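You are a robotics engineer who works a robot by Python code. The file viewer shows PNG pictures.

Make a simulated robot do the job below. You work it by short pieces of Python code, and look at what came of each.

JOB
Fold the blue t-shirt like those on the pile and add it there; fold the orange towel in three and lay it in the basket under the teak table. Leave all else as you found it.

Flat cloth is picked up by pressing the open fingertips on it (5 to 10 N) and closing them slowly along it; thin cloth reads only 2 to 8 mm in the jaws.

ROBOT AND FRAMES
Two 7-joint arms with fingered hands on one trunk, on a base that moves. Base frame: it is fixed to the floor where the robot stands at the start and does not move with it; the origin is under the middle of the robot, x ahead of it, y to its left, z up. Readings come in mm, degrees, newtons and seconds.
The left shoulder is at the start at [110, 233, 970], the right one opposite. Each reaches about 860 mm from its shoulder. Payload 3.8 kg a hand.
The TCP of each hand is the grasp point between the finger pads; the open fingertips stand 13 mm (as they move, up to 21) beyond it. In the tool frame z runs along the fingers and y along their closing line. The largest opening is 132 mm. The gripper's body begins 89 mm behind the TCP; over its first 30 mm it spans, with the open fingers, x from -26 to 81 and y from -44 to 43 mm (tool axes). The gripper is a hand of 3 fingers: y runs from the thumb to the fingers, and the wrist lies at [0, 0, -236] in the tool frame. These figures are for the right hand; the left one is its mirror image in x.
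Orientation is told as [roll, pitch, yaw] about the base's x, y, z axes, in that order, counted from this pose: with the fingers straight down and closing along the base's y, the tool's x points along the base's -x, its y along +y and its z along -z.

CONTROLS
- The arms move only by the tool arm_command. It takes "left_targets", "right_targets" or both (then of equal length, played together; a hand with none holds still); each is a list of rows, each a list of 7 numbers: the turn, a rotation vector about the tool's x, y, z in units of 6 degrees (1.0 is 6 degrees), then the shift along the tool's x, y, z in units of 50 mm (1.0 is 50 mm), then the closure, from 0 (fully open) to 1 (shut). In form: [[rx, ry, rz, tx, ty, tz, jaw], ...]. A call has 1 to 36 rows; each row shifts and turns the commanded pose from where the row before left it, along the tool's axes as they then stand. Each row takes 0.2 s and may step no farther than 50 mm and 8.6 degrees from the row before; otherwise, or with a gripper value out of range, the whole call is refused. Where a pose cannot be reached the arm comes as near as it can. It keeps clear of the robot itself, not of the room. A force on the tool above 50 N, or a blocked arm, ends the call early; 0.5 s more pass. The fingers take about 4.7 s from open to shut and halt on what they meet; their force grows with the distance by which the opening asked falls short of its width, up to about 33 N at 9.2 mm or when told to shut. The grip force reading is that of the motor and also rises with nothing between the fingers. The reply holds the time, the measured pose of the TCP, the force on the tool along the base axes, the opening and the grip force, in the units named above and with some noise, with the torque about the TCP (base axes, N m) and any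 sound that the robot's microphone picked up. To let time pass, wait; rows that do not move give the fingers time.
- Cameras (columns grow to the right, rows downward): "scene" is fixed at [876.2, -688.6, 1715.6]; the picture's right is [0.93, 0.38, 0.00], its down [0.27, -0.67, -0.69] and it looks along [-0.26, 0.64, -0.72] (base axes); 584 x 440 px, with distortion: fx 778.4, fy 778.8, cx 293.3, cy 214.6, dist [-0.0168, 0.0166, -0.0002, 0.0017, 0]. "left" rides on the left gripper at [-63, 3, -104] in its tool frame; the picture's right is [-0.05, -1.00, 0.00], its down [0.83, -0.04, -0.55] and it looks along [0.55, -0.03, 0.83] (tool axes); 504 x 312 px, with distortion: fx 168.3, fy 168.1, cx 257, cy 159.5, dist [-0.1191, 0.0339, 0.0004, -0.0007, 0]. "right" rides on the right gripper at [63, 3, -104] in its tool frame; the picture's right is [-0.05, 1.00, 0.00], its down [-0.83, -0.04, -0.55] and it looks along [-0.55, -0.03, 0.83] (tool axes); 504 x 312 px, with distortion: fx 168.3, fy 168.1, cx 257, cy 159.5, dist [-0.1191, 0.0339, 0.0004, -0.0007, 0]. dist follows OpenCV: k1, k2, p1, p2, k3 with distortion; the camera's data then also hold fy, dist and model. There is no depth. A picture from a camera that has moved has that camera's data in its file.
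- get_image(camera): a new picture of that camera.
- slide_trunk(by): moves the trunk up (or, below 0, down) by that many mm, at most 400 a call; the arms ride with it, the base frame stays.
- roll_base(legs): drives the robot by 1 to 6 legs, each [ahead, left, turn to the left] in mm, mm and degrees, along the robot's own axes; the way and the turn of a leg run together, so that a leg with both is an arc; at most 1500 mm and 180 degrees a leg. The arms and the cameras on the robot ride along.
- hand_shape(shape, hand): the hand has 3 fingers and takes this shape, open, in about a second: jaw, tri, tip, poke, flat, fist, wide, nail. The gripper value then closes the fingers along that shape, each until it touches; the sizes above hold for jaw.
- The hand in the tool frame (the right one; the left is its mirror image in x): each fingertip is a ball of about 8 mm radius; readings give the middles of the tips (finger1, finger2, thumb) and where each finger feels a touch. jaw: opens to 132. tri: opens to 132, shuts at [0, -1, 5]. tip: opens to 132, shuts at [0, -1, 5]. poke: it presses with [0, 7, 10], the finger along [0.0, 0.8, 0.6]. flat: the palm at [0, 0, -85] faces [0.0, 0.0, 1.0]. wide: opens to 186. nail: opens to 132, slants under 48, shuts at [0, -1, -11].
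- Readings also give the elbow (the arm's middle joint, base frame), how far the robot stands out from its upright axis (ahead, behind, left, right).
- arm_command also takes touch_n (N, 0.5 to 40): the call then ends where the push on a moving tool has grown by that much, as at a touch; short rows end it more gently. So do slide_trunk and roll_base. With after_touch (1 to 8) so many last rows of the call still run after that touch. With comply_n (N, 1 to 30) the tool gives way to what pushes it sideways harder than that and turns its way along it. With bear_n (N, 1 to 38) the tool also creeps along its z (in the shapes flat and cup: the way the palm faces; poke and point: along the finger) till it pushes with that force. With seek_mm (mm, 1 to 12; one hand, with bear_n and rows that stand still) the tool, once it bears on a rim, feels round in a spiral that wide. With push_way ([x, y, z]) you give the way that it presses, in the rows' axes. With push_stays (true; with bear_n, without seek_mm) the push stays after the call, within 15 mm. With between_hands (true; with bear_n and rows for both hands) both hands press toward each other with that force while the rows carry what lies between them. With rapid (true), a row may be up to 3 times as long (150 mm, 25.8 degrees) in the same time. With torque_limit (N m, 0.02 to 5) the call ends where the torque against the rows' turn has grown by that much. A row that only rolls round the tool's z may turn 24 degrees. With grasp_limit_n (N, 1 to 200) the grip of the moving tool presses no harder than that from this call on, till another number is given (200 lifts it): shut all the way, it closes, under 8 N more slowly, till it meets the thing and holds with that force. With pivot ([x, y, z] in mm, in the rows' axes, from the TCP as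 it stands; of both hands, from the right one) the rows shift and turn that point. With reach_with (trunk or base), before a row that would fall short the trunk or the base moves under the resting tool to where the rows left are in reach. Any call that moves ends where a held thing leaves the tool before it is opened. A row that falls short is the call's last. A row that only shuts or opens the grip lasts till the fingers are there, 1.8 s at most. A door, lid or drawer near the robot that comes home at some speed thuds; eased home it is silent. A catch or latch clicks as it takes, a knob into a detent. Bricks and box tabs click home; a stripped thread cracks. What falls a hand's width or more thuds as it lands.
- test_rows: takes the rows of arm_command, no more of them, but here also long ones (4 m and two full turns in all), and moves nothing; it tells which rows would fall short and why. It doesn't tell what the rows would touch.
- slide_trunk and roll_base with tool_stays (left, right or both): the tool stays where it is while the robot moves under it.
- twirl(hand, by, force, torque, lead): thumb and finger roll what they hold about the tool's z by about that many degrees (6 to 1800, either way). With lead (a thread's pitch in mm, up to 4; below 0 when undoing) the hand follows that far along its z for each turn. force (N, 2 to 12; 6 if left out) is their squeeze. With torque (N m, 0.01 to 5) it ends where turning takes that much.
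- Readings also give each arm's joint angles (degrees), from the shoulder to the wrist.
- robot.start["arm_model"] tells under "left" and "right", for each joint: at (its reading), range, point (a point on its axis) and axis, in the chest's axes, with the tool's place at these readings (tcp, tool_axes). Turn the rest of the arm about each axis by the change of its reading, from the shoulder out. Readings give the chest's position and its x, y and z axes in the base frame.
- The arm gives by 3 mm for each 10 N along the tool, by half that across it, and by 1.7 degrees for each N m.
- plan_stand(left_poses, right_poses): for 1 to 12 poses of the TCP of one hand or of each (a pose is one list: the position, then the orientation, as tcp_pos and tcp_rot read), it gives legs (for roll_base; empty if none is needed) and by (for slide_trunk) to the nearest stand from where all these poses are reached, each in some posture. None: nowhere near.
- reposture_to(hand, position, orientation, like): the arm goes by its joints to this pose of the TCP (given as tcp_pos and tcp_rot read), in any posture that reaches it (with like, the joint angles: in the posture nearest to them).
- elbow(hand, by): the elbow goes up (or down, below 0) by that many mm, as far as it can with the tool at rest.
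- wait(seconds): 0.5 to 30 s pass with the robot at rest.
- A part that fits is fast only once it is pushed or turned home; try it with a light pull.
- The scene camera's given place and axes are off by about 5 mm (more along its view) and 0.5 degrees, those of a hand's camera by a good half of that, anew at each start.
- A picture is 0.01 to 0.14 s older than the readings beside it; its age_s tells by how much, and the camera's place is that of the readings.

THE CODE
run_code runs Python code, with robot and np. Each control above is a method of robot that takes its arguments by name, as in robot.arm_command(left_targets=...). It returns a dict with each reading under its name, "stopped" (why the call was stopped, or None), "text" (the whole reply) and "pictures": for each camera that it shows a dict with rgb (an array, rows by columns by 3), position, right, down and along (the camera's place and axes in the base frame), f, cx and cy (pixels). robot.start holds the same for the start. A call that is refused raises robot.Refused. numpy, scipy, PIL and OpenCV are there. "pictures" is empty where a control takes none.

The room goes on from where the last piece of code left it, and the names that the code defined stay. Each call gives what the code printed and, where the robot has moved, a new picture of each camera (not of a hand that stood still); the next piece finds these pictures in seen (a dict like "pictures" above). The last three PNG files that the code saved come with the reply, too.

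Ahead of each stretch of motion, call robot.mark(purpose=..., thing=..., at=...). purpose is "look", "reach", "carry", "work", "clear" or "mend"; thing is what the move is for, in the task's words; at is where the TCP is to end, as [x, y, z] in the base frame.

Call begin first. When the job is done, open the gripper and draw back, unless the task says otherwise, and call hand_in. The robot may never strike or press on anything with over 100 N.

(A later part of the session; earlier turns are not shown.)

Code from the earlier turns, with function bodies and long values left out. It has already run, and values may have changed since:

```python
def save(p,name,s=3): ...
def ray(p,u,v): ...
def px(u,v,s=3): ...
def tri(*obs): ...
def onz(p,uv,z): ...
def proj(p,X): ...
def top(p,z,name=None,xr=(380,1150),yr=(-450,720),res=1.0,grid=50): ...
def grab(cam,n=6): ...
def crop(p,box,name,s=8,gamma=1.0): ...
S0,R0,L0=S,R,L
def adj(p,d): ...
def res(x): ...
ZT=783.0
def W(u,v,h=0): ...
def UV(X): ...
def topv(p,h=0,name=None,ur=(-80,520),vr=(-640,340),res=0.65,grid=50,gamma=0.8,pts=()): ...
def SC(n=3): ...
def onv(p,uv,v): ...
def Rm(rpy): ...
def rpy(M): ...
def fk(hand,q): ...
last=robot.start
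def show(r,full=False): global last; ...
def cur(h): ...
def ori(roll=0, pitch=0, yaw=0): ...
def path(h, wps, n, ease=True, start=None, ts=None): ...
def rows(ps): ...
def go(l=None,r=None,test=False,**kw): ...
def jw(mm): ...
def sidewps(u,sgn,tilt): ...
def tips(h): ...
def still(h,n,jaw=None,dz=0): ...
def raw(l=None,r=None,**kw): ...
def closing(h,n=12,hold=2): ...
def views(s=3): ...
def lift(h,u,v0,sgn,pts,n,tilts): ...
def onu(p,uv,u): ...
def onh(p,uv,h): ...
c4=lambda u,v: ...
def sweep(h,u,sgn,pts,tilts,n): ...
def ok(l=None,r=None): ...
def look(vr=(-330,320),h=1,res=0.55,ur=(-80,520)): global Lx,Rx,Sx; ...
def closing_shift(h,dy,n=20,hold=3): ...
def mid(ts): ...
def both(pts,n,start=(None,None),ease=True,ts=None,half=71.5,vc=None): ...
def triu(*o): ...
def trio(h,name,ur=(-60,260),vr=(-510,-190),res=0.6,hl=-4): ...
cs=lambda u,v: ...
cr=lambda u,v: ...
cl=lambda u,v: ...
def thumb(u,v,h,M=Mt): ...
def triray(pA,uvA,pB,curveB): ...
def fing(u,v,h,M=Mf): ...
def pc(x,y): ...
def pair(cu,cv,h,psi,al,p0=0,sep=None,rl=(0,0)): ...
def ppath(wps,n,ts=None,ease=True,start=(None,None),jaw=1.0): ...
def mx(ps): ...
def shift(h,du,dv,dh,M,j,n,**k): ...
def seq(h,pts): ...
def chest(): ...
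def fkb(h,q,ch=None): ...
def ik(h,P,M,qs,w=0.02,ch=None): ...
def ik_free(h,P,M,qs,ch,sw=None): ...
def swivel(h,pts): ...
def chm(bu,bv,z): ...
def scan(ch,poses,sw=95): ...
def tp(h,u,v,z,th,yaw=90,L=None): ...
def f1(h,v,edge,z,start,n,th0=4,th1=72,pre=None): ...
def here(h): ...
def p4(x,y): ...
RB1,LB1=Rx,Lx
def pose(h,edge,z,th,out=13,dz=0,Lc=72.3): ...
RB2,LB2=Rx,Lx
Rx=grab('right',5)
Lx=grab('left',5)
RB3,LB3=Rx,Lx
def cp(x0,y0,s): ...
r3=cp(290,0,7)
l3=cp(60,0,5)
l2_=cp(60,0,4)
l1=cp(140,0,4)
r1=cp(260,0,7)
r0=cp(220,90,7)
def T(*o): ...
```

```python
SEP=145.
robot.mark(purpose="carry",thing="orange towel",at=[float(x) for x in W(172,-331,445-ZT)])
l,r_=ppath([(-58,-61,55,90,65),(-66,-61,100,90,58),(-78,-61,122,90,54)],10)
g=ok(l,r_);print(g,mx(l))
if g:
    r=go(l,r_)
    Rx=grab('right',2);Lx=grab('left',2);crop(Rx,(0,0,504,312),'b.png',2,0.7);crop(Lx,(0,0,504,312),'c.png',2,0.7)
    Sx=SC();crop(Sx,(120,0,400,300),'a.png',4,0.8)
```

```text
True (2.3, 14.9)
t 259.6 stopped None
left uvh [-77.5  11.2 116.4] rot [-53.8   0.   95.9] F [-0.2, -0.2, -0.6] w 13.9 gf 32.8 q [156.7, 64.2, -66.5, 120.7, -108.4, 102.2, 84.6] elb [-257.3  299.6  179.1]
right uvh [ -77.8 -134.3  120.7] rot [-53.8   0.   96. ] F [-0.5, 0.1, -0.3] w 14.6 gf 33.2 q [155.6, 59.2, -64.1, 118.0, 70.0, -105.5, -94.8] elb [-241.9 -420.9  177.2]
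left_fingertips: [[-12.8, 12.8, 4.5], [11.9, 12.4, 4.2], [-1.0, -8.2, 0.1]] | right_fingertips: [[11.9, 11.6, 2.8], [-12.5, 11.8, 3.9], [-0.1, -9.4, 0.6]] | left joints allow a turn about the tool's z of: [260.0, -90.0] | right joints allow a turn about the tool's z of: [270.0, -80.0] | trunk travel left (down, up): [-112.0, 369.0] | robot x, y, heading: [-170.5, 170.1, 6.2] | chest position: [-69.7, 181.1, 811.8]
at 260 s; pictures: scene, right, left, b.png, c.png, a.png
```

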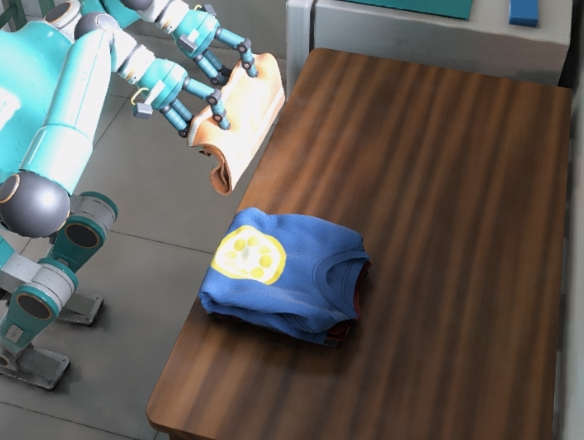

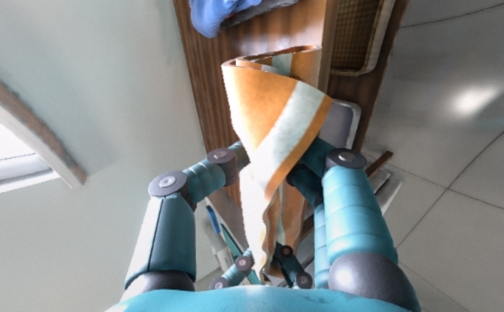

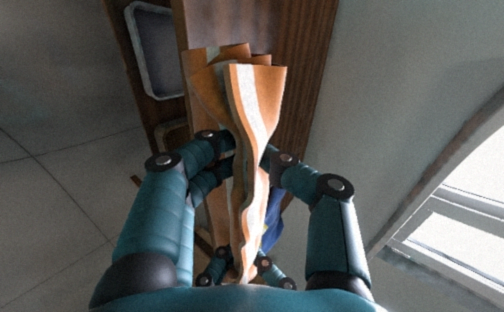

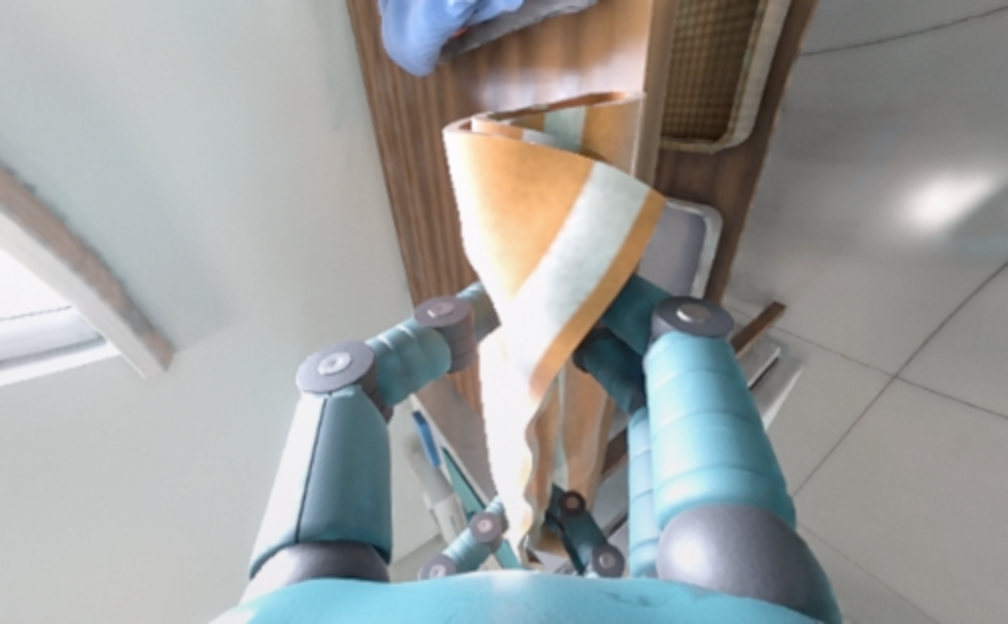

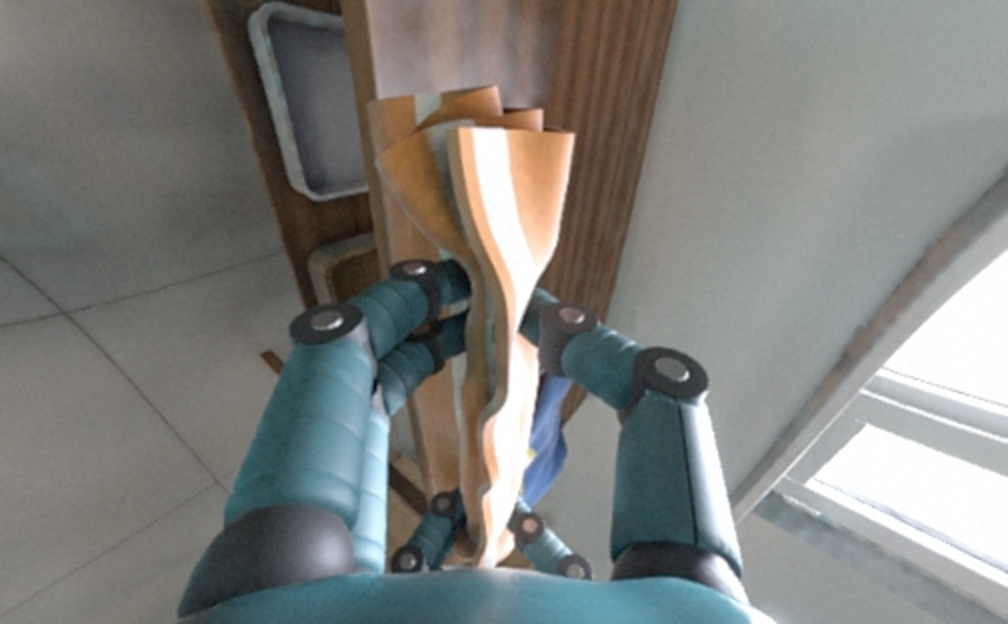

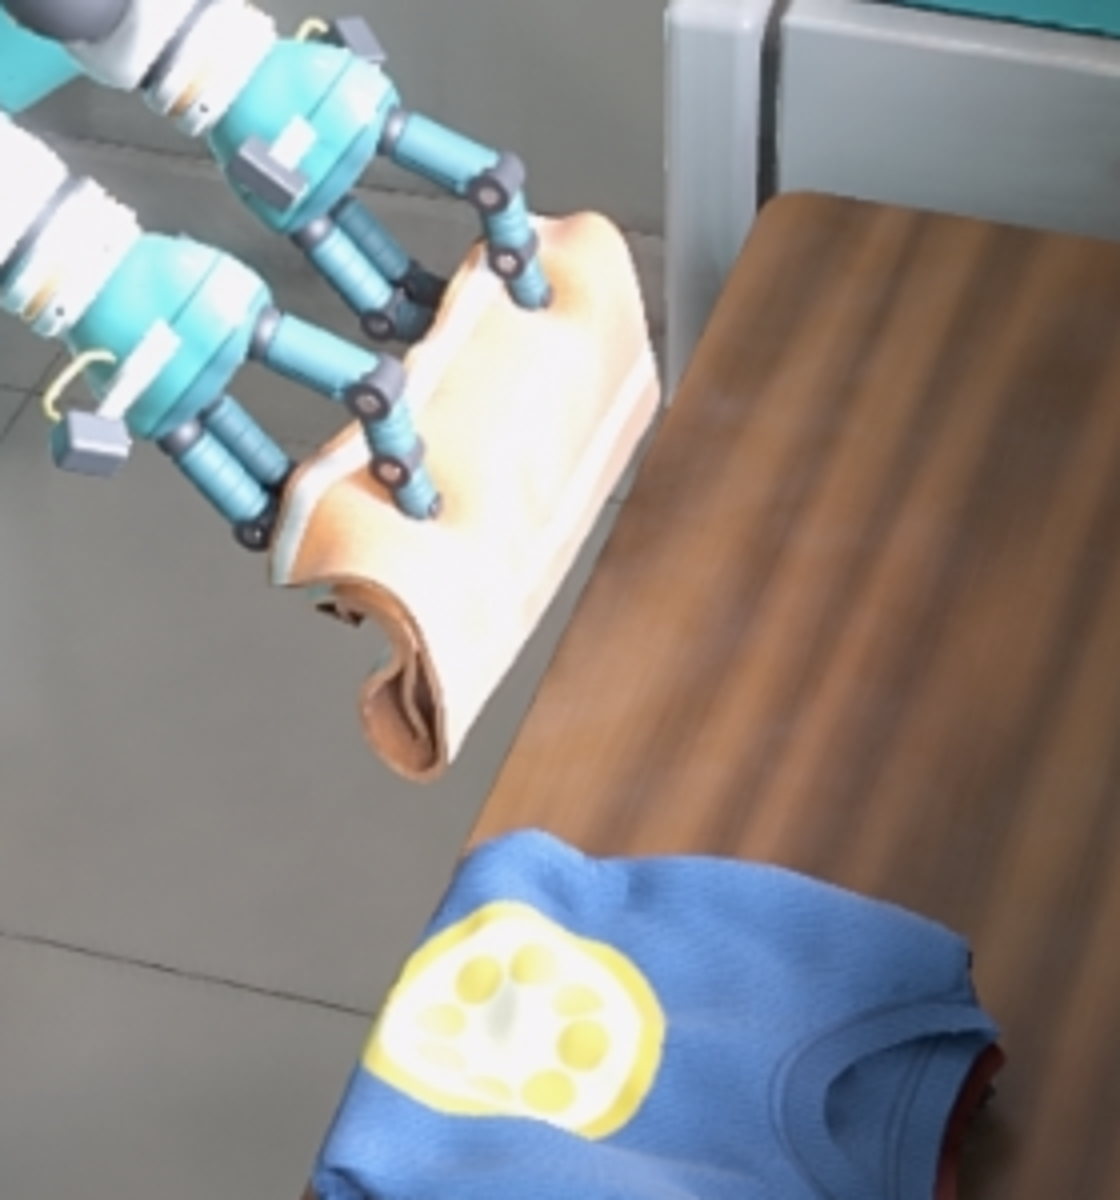

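```python
X,e=tri((Sx,cp(120,0,4)(425,780)),(Rx,px(640,95,2)));print('bottom right corner',np.round(UV(X)),e)
r=show(robot.roll_base(legs=[[-34,-270,0]]))
print(UV(np.array(last['robot x, y, heading'][:2]+[0])))
r=show(robot.slide_trunk(by=-105))
print(UV(chest()[0]),last['chest axes'],last['stands out'])
```

```text
bottom right corner [ -55. -197.   32.] [2.2, 2.2]
t 263.5 stopped None
left uvh [-112.2 -255.4  115.8] rot [-53.9   0.   96.1] F [-0.7, -0.8, -0.7] w 13.9 gf 32.5 q [156.6, 64.3, -66.5, 120.9, -108.5, 102.2, 84.7] elb [-293.4   33.   179. ]
right uvh [-111.1 -400.5  121.5] rot [-53.9   0.1  96.2] F [-0.7, 0.3, -0.4] w 14.6 gf 33.0 q [155.6, 59.2, -64.1, 117.9, 70.0, -105.5, -94.8] elb [-274.4 -687.8  178. ]
left_fingertips: [[-12.8, 12.8, 4.5], [11.9, 12.4, 4.2], [-1.0, -8.2, 0.1]] | right_fingertips: [[11.9, 11.6, 2.8], [-12.5, 11.8, 3.9], [-0.1, -9.4, 0.6]] | trunk travel left (down, up): [-112.0, 369.0] | robot x, y, heading: [-172.6, -101.5, 6.1] | chest position: [-75.6, -89.4, 811.8]
[-687.8 -343.8 -783. ]
t 265.3 stopped None
left uvh [-112.3 -256.    11.9] rot [-53.8   0.1  96.1] F [-0.2, -0.1, -0.6] w 13.9 gf 33.3 q [151.0, 59.7, -52.3, 125.2, -111.1, 115.0, 85.4] elb [-238.6   15.    43. ]
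right uvh [-110.9 -401.4   17. ] rot [-54.    0.   96.3] F [-0.7, 0.0, -0.3] w 14.6 gf 32.8 q [153.9, 56.2, -55.3, 122.4, 68.6, -115.0, -92.9] elb [-231.1 -674.2   54.1]
left_fingertips: [[-12.8, 12.8, 4.5], [11.9, 12.4, 4.2], [-1.0, -8.2, 0.1]] | right_fingertips: [[11.9, 11.6, 2.8], [-12.5, 11.8, 3.9], [-0.1, -9.4, 0.6]] | trunk travel left (down, up): [-7.0, 474.0] | robot x, y, heading: [-172.6, -101.8, 6.1] | chest position: [-48.1, -87.1, 713.7]
[-562.5 -342.3  -69.3] [[0.6695, 0.0741, -0.7391], [-0.11, 0.9939, 0.0], [0.7346, 0.0813, 0.6736]] [600.0, 300.0, 430.0, 400.0]
at 265 s; pictures: scene, right, left
```

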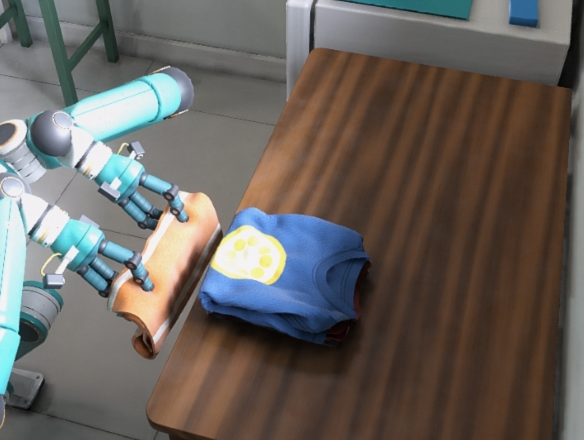

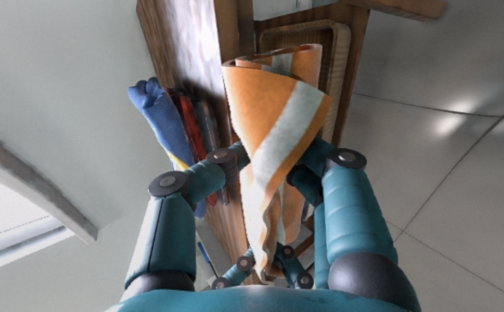

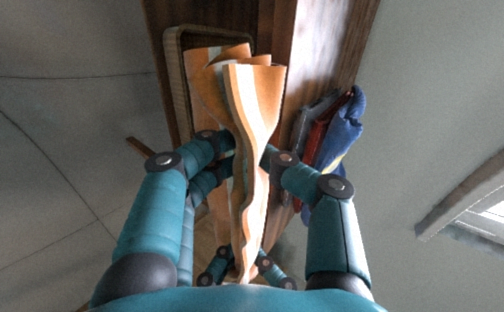

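```python
WPB=[(-108,-329,-80,90,57),(-95,-330,-150,90,60),(-55,-331,595-ZT,90,62)]
l,r_=ppath(WPB,11)
WPC=[(40,-331,588-ZT,90,64),(170,-331,560-ZT,90,65),(252,-331,520-ZT,90,62),(235,-331,490-ZT,90,55),(175,-331,450-ZT,90,44)]
l2,r2=ppath(WPC,22,start=(l[-1],r_[-1]))
g=ok(l+l2[1:],r_+r2[1:]);print(g,mx(l),mx(l2))
if g:
    r=go(l,r_)
    Rx=grab('right',4);Lx=grab('left',4);crop(Rx,(0,0,504,312),'b.png',3,0.6);crop(Lx,(0,0,504,312),'c.png',3,0.6);RB4,LB4=Rx,Lx
```

```text
True (1.1, 26.4) (4.2, 29.1)
t 269.0 stopped None
left uvh [ -54.1 -257.8 -195.1] rot [-62.   -0.4  95.9] F [-0.5, -0.8, -0.6] w 13.8 gf 32.6 q [132.1, 61.5, -80.9, 134.7, -151.0, 98.8, 100.1] elb [-227.4   37.2  -57.9]
right uvh [ -55.6 -403.2 -189.1] rot [-61.5  -0.1  95.7] F [-0.9, 0.1, -0.2] w 14.4 gf 32.6 q [136.5, 58.1, -83.5, 132.9, 32.1, -100.2, -76.6] elb [-214.2 -696.2  -43. ]
left_fingertips: [[-12.5, 12.0, 4.2], [11.9, 12.4, 4.2], [0.0, -7.5, 1.1]] | right_fingertips: [[11.9, 11.6, 2.8], [-12.5, 11.8, 3.9], [-0.1, -9.4, 0.6]] | left joints allow a turn about the tool's z of: [300.0, -90.0] | right joints allow a turn about the tool's z of: [360.0, -120.0] | trunk travel left (down, up): [-7.0, 474.0] | robot x, y, heading: [-172.6, -101.7, 6.1] | chest position: [-47.7, -86.9, 712.9]
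at 270 s; pictures: scene, right, left, b.png, c.png
```

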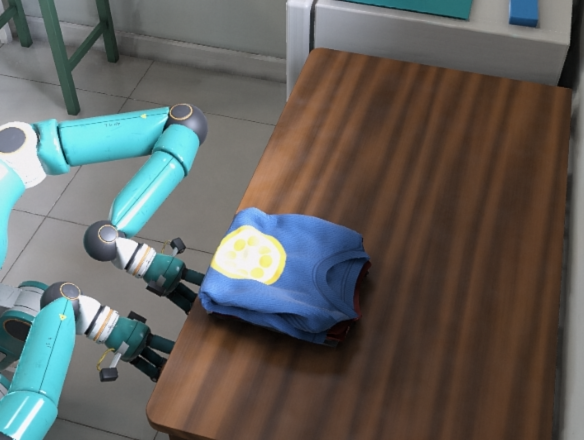

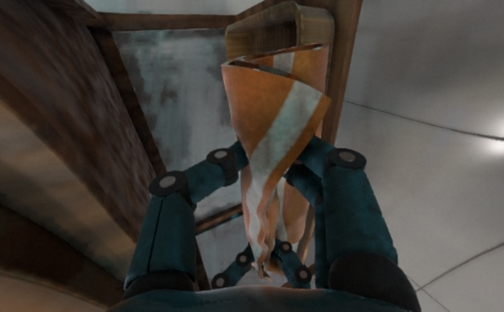

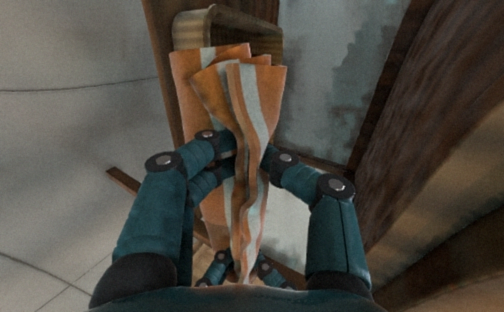

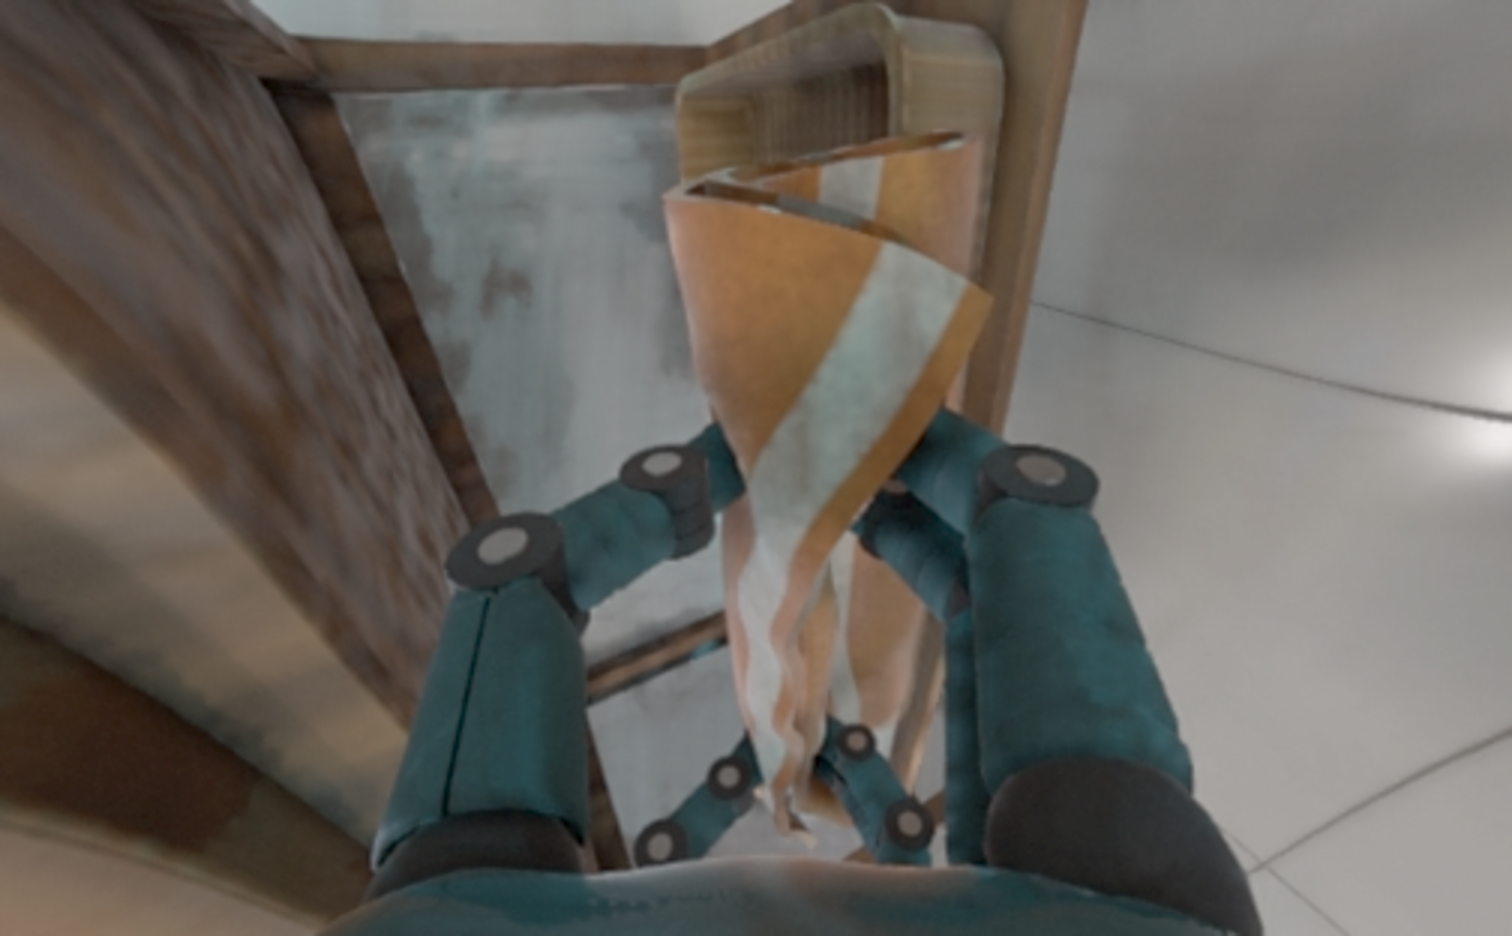

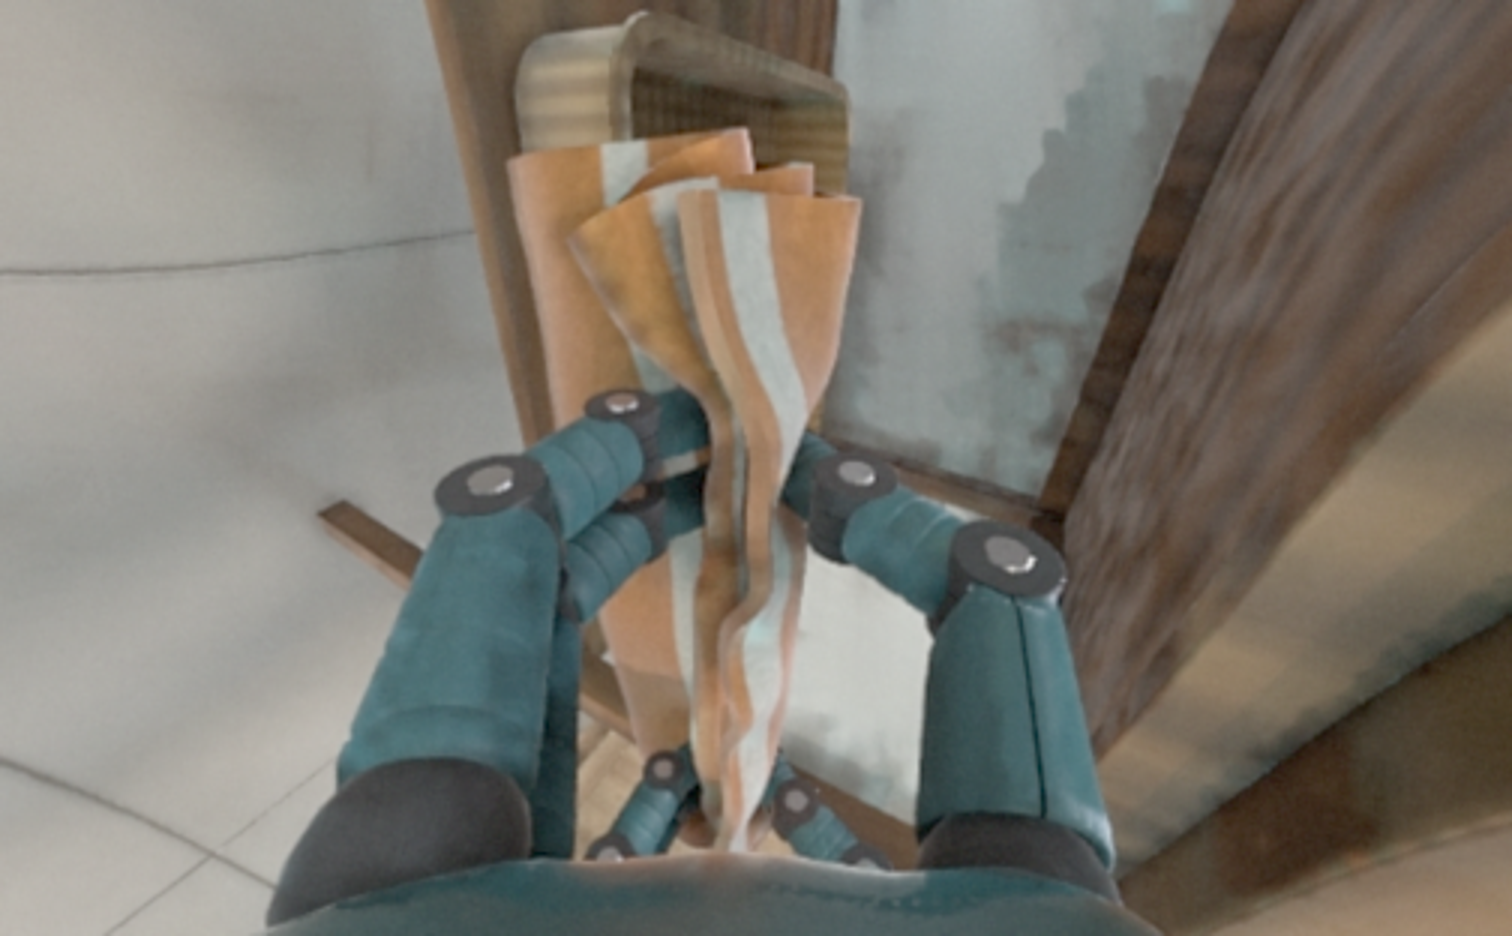

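```python
def ray2(p,q):
    o,d=ray(p,*q);a=UV(o);b=UV(o+200*d)-a;return np.array([a[0],a[2]+ZT]),np.array([b[0],b[2]])
def isect(*obs):
    A=np.zeros((2,2));b=np.zeros(2)
    for p,q in obs:
        o,d=ray2(p,q);d=d/np.linalg.norm(d);M=np.eye(2)-np.outer(d,d);A+=M;b+=M@o
    return np.linalg.solve(A,b).round()
print('apron R',isect((RB2,p4(646,100)),(RB4,px(200,495))),'L',isect((LB2,p4(363,100)),(LB4,px(1300,535))))
print('front rim R',isect((RB4,px(897,110)),(RB3,r3(1150,5))),'back rim R',isect((RB4,px(678,140)),(RB3,r3(252,5))),'floor back',isect((RB4,px(752,140)),(RB3,r3(392,20))),'foot',isect((RB4,px(1002,100)),(RB3,r3(1398,5))))
print('front rim L',isect((LB4,px(620,120)),(LB3,l3(385,880))),'back rim L',isect((LB4,px(848,150)),(LB3,l3(700,640))))
for z in (465,470):
    print(z,'R side rim',[np.round(onh(RB4,px(*q),z-ZT))[:2] for q in ((870,8),(780,38),(690,78))],'L side rim',[np.round(onh(LB4,px(*q),z-ZT-6))[:2] for q in ((655,14),(740,43),(835,80))])
print('floor sides',[np.round(onh(RB4,px(*q),412-ZT))[:2] for q in ((880,66),(760,92))],[np.round(onh(LB4,px(*q),406-ZT))[:2] for q in ((640,70),(780,100))])
print('packet ends',np.round(onu(RB4,px(970,135),-32)),np.round(onu(LB4,px(508,160),-32)))
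```

```text
apron R [ -4. 722.] L [ -8. 713.]
front rim R [ 46. 474.] back rim R [318. 476.] floor back [331. 400.] foot [ 44. 412.]
front rim L [ 40. 463.] back rim L [311. 463.]
465 R side rim [array([  78., -524.]), array([ 158., -528.]), array([ 303., -528.])] L side rim [array([  71., -140.]), array([ 142., -139.]), array([ 280., -138.])]
470 R side rim [array([  71., -523.]), array([ 150., -526.]), array([ 290., -526.])] L side rim [array([  65., -142.]), array([ 134., -140.]), array([ 267., -140.])]
floor sides [array([ 135., -512.]), array([ 287., -516.])] [array([ 122., -152.]), array([ 293., -150.])]
packet ends [ -32. -470. -269.] [ -32. -197. -301.]
at 270 s; pictures: none, as the robot has not moved
```

```python
WPC=[(45,-331,597-ZT,90,66),(150,-331,570-ZT,90,67),(225,-331,542-ZT,90,65),(252,-331,524-ZT,90,62)]
l,r_=ppath(WPC,16)
g=ok(l,r_);print(g,mx(l))
if g:
    r=go(l,r_)
    Rx=grab('right',4);Lx=grab('left',4);crop(Rx,(0,0,504,312),'b.png',3,0.6);crop(Lx,(0,0,504,312),'c.png',3,0.6)
```

```text
True (1.4, 25.5)
t 273.2 stopped None
left uvh [ 251.8 -258.6 -264.1] rot [-62.2   0.4  95.8] F [-0.5, -0.1, -0.8] w 13.0 gf 32.9 q [129.6, 38.0, -84.9, 51.6, -147.5, 43.0, 74.1] elb [-194.6  -82.7 -104.1]
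right uvh [ 253.1 -403.4 -257.4] rot [-62.4   0.1  96. ] F [-0.9, -0.5, -0.2] w 14.1 gf 33.1 q [131.5, 35.9, -87.5, 49.9, 33.7, -44.1, -104.6] elb [-190.1 -583.   -96.9]
left_fingertips: [[-12.5, 12.0, 4.2], [11.9, 12.4, 4.2], [0.0, -7.5, 1.1]] | right_fingertips: [[11.9, 11.6, 2.8], [-12.2, 10.1, 3.4], [-0.1, -9.4, 0.6]] | left joints allow a turn about the tool's z of: [280.0, -120.0] | right joints allow a turn about the tool's z of: [360.0, -100.0] | trunk travel left (down, up): [-7.0, 474.0] | robot x, y, heading: [-172.6, -101.8, 6.1] | chest position: [-47.9, -87.3, 713.8]
at 274 s; pictures: scene, right, left, b.png, c.png
```

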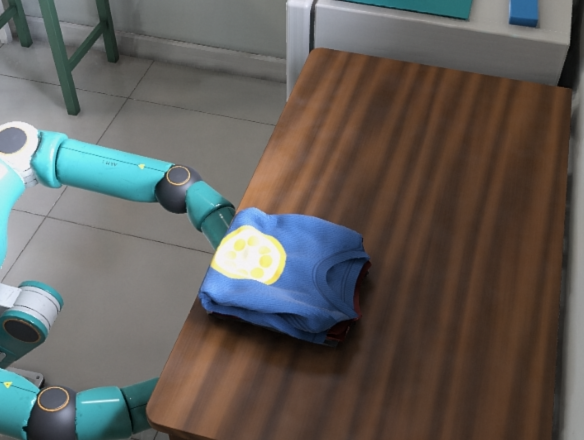

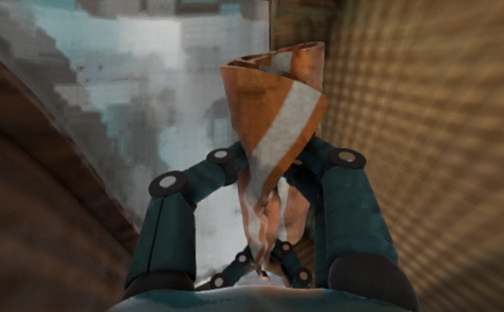

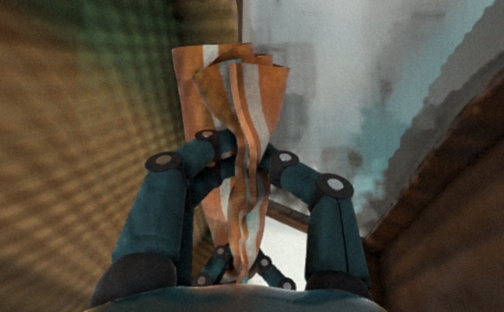

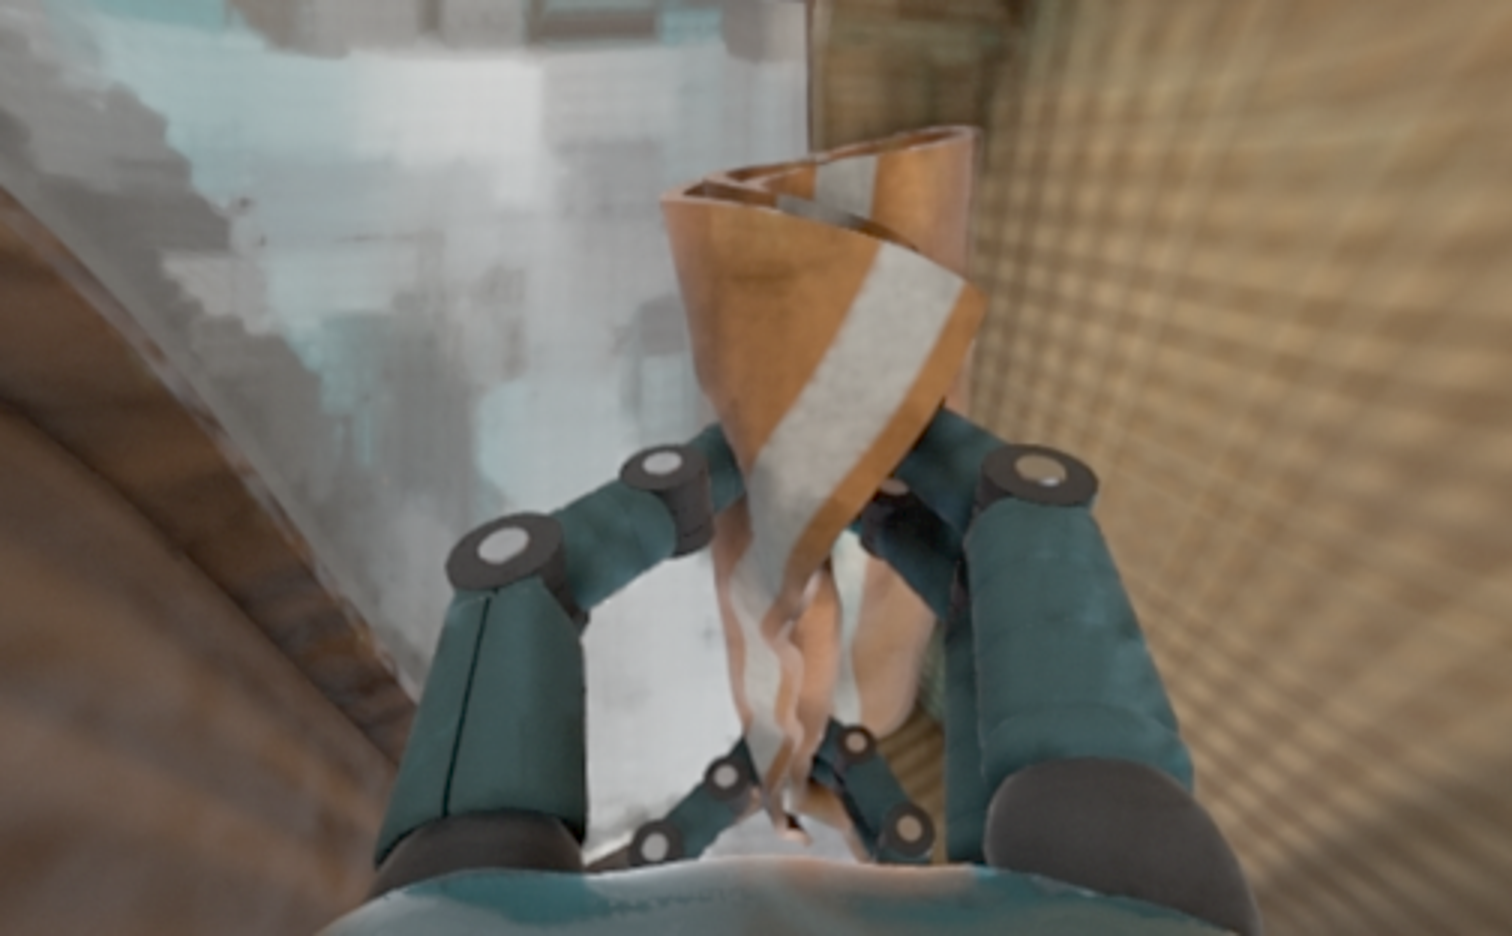

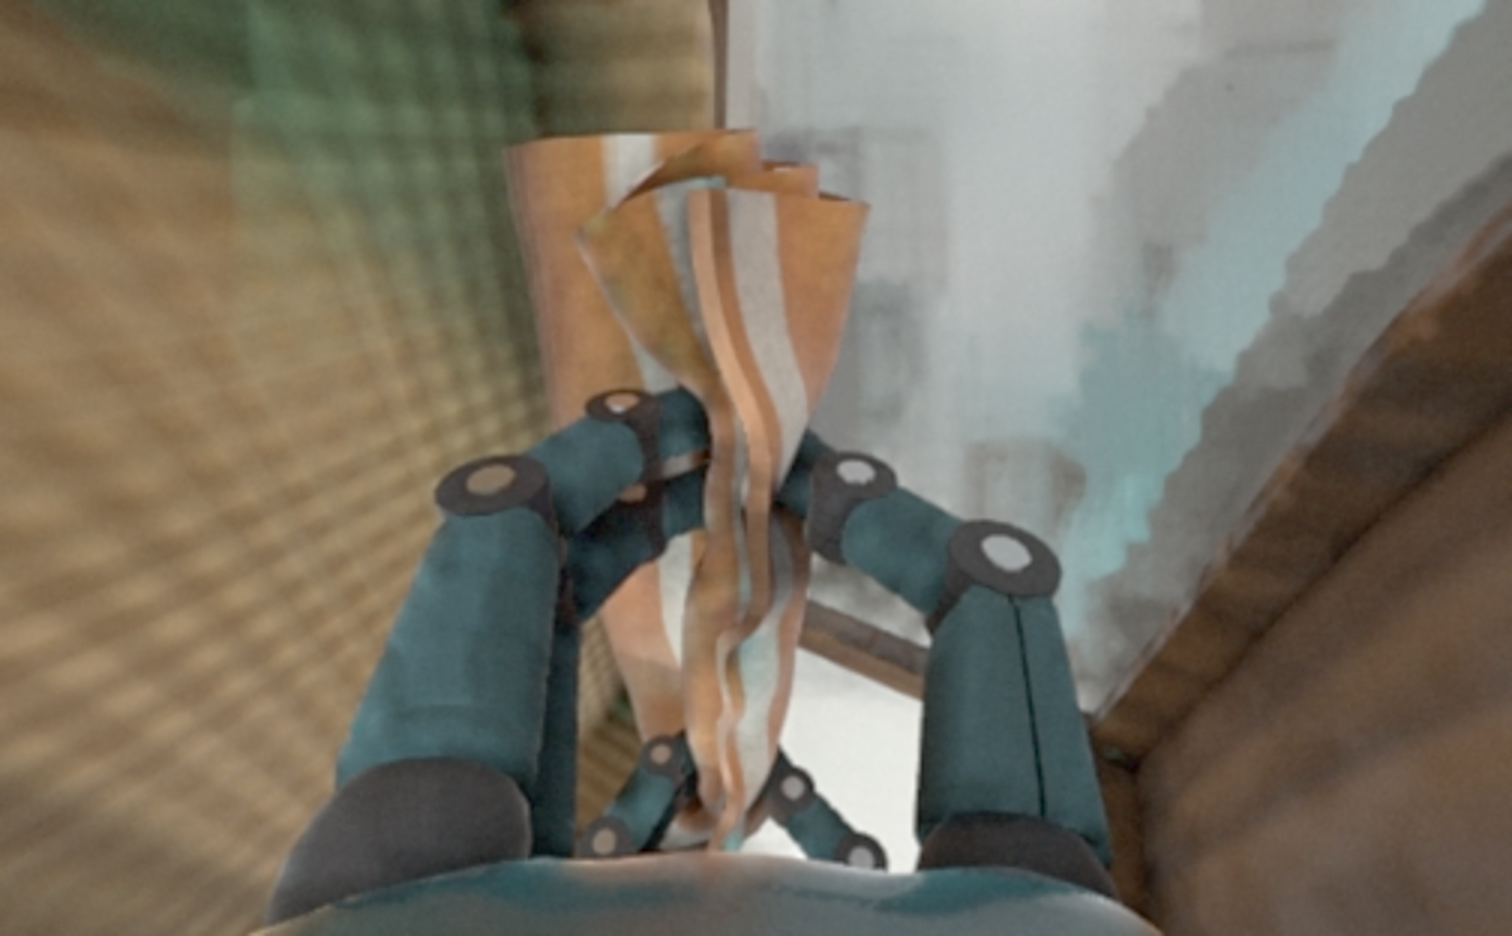

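```python
print('floor/back wall R',isect((Rx,px(990,60)),(RB3,r3(392,20))),'back rim',isect((Rx,px(812,60)),(RB3,r3(252,5))))
print([np.round(onu(Rx,px(990,60),u_)[2]+ZT) for u_ in (300,305,310)],[np.round(onu(Lx,px(530,60),u_)[2]+ZT) for u_ in (295,300,305)])
WPD=[(232,-331,503-ZT,90,58),(203,-331,479-ZT,90,51),(173,-331,453-ZT,90,44)]
l,r_=ppath(WPD,12)
g=ok(l,r_);print(g,mx(l))
if g:
    r=go(l,r_)
    Rx=grab('right',4);Lx=grab('left',4);crop(Rx,(0,0,504,312),'b.png',3,0.6);crop(Lx,(0,0,504,312),'c.png',3,0.6)
```

```text
floor/back wall R [255. 466.] back rim [342. 458.]
[np.float64(418.0), np.float64(412.0), np.float64(407.0)] [np.float64(404.0), np.float64(398.0), np.float64(392.0)]
True (2.1, 11.2)
t 277.3 stopped None
left uvh [ 173.1 -258.8 -336.7] rot [-43.7  -0.2  96.1] F [-0.5, 0.3, -0.3] w 12.2 gf 32.8 q [127.1, 42.9, -83.7, 65.0, -131.4, 55.7, 66.8] elb [-199.8  -53.2 -109.8]
right uvh [ 172.7 -403.4 -329.2] rot [-44.1   0.   96.2] F [-0.3, -0.1, -0.1] w 13.6 gf 33.0 q [130.0, 41.7, -87.8, 64.9, 50.2, -55.4, -110.2] elb [-192.7 -616.8  -98.1]
left_fingertips: [[-12.4, 13.4, 5.2], [12.1, 12.9, 3.3], [0.2, -7.7, 0.1]] | right_fingertips: [[11.7, 12.1, 4.3], [-12.0, 12.1, 4.0], [-0.1, -8.1, 0.9]] | left joints allow a turn about the tool's z of: [260.0, -130.0] | right joints allow a turn about the tool's z of: [360.0, -70.0] | trunk travel left (down, up): [-7.0, 474.0] | robot x, y, heading: [-172.6, -101.8, 6.1] | chest position: [-47.8, -87.2, 713.8]
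at 278 s; pictures: scene, right, left, b.png, c.png
```

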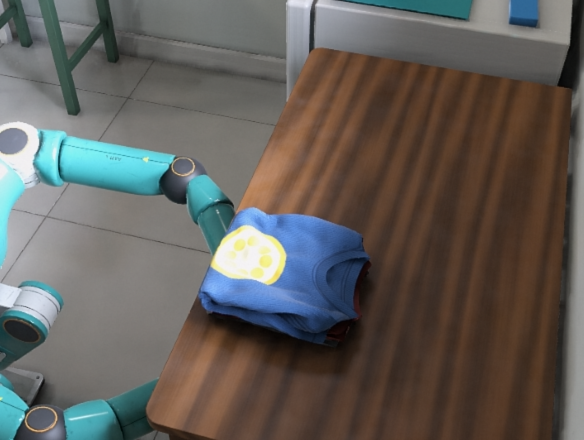

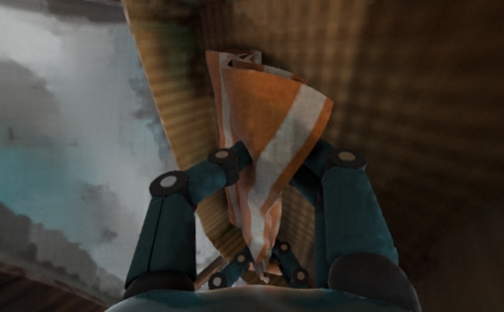

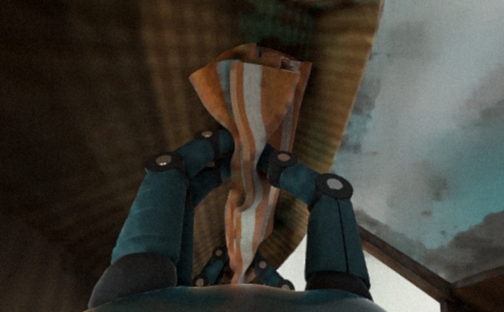

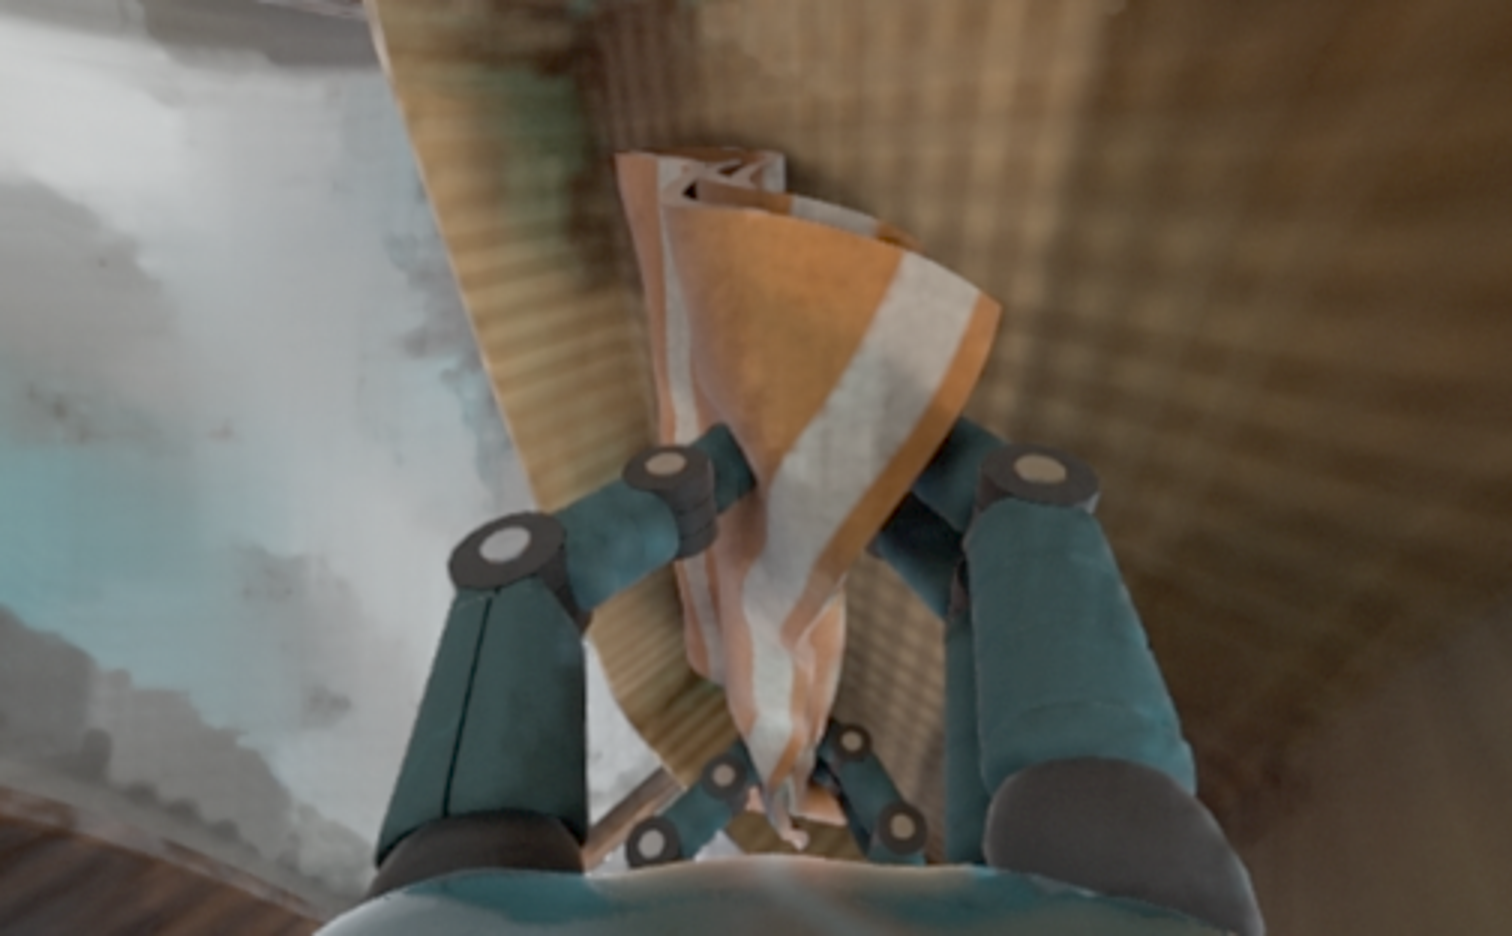

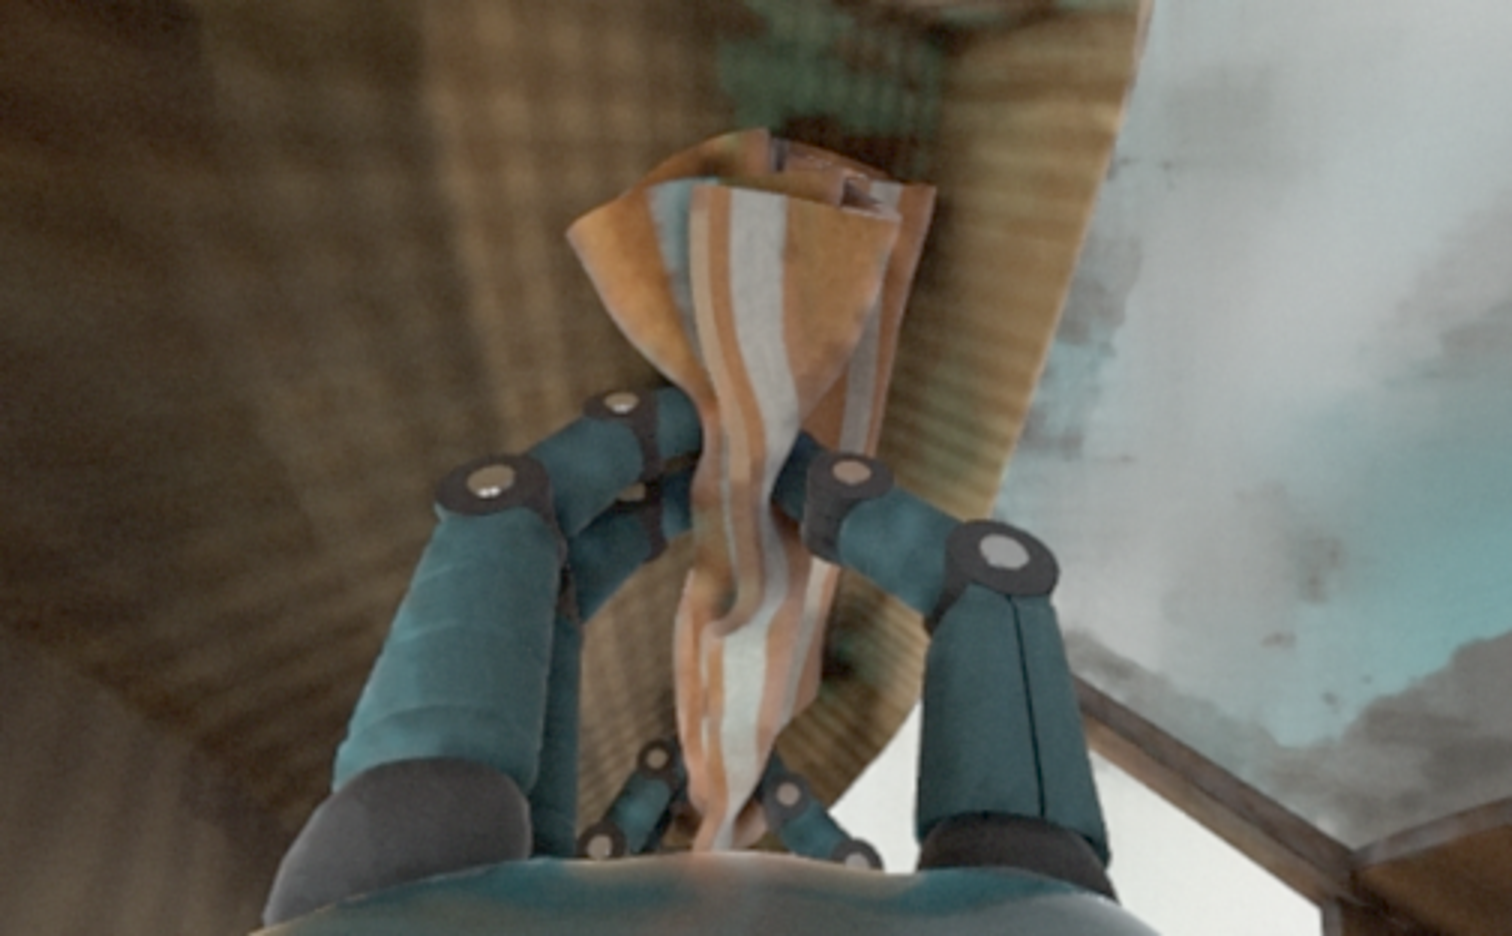

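```python
print(np.round(onh(Rx,px(617,155),428-ZT)),np.round(onh(Lx,px(935,187),420-ZT)))
robot.mark(purpose="clear",thing="orange towel",at=[float(x) for x in W(-110,-331,610-ZT)])
WPE=[(171,-331,452-ZT,90,43),(152,-331,457-ZT,90,41),(122,-331,482-ZT,90,42),(85,-331,535-ZT,90,47),(60,-331,565-ZT,90,50)]
l,r_=ppath(WPE,16,ts=[0,4,7,10,13.5,16],ease=False,jaw=[jw(34),jw(42),jw(48),jw(56),jw(62)])
for p in (l,r_):
    for i in (1,2,3): p[i]=(p[i][0],p[i][1],jw(34))
g=ok(l,r_);print(g,mx(l))
if g:
    r=go(l,r_)
    Rx=grab('right',4);Lx=grab('left',4);crop(Rx,(0,0,504,312),'b.png',3,0.6);crop(Lx,(0,0,504,312),'c.png',3,0.6)
```

```text
[ 262. -470. -355.] [ 273. -201. -363.]
True (1.4, 19.5)
t 281.3 stopped None
left uvh [  59.7 -258.  -223.9] rot [-50.1  -0.1  95.8] F [-0.2, -0.1, -0.7] w 61.6 gf 0.1 q [134.8, 59.1, -82.5, 105.8, -136.7, 76.2, 84.7] elb [-222.    22.6  -47.9]
right uvh [  60.5 -402.7 -217.4] rot [-50.    0.   95.8] F [-0.5, -0.4, 0.0] w 61.4 gf 0.2 q [138.4, 56.5, -85.7, 104.1, 45.1, -76.7, -92.8] elb [-211.1 -686.4  -35. ]
left_fingertips: [[-12.2, 38.8, 5.2], [12.2, 39.2, 5.0], [0.1, -39.9, 4.1]] | right_fingertips: [[12.6, 39.0, 5.8], [-11.4, 38.5, 4.6], [-0.1, -39.9, 4.1]] | left joints allow a turn about the tool's z of: [280.0, -120.0] | right joints allow a turn about the tool's z of: [360.0, -100.0] | trunk travel left (down, up): [-7.0, 474.0] | robot x, y, heading: [-172.6, -101.8, 6.1] | chest position: [-47.8, -87.2, 713.9]
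at 281 s; pictures: scene, right, left, b.png, c.png
```

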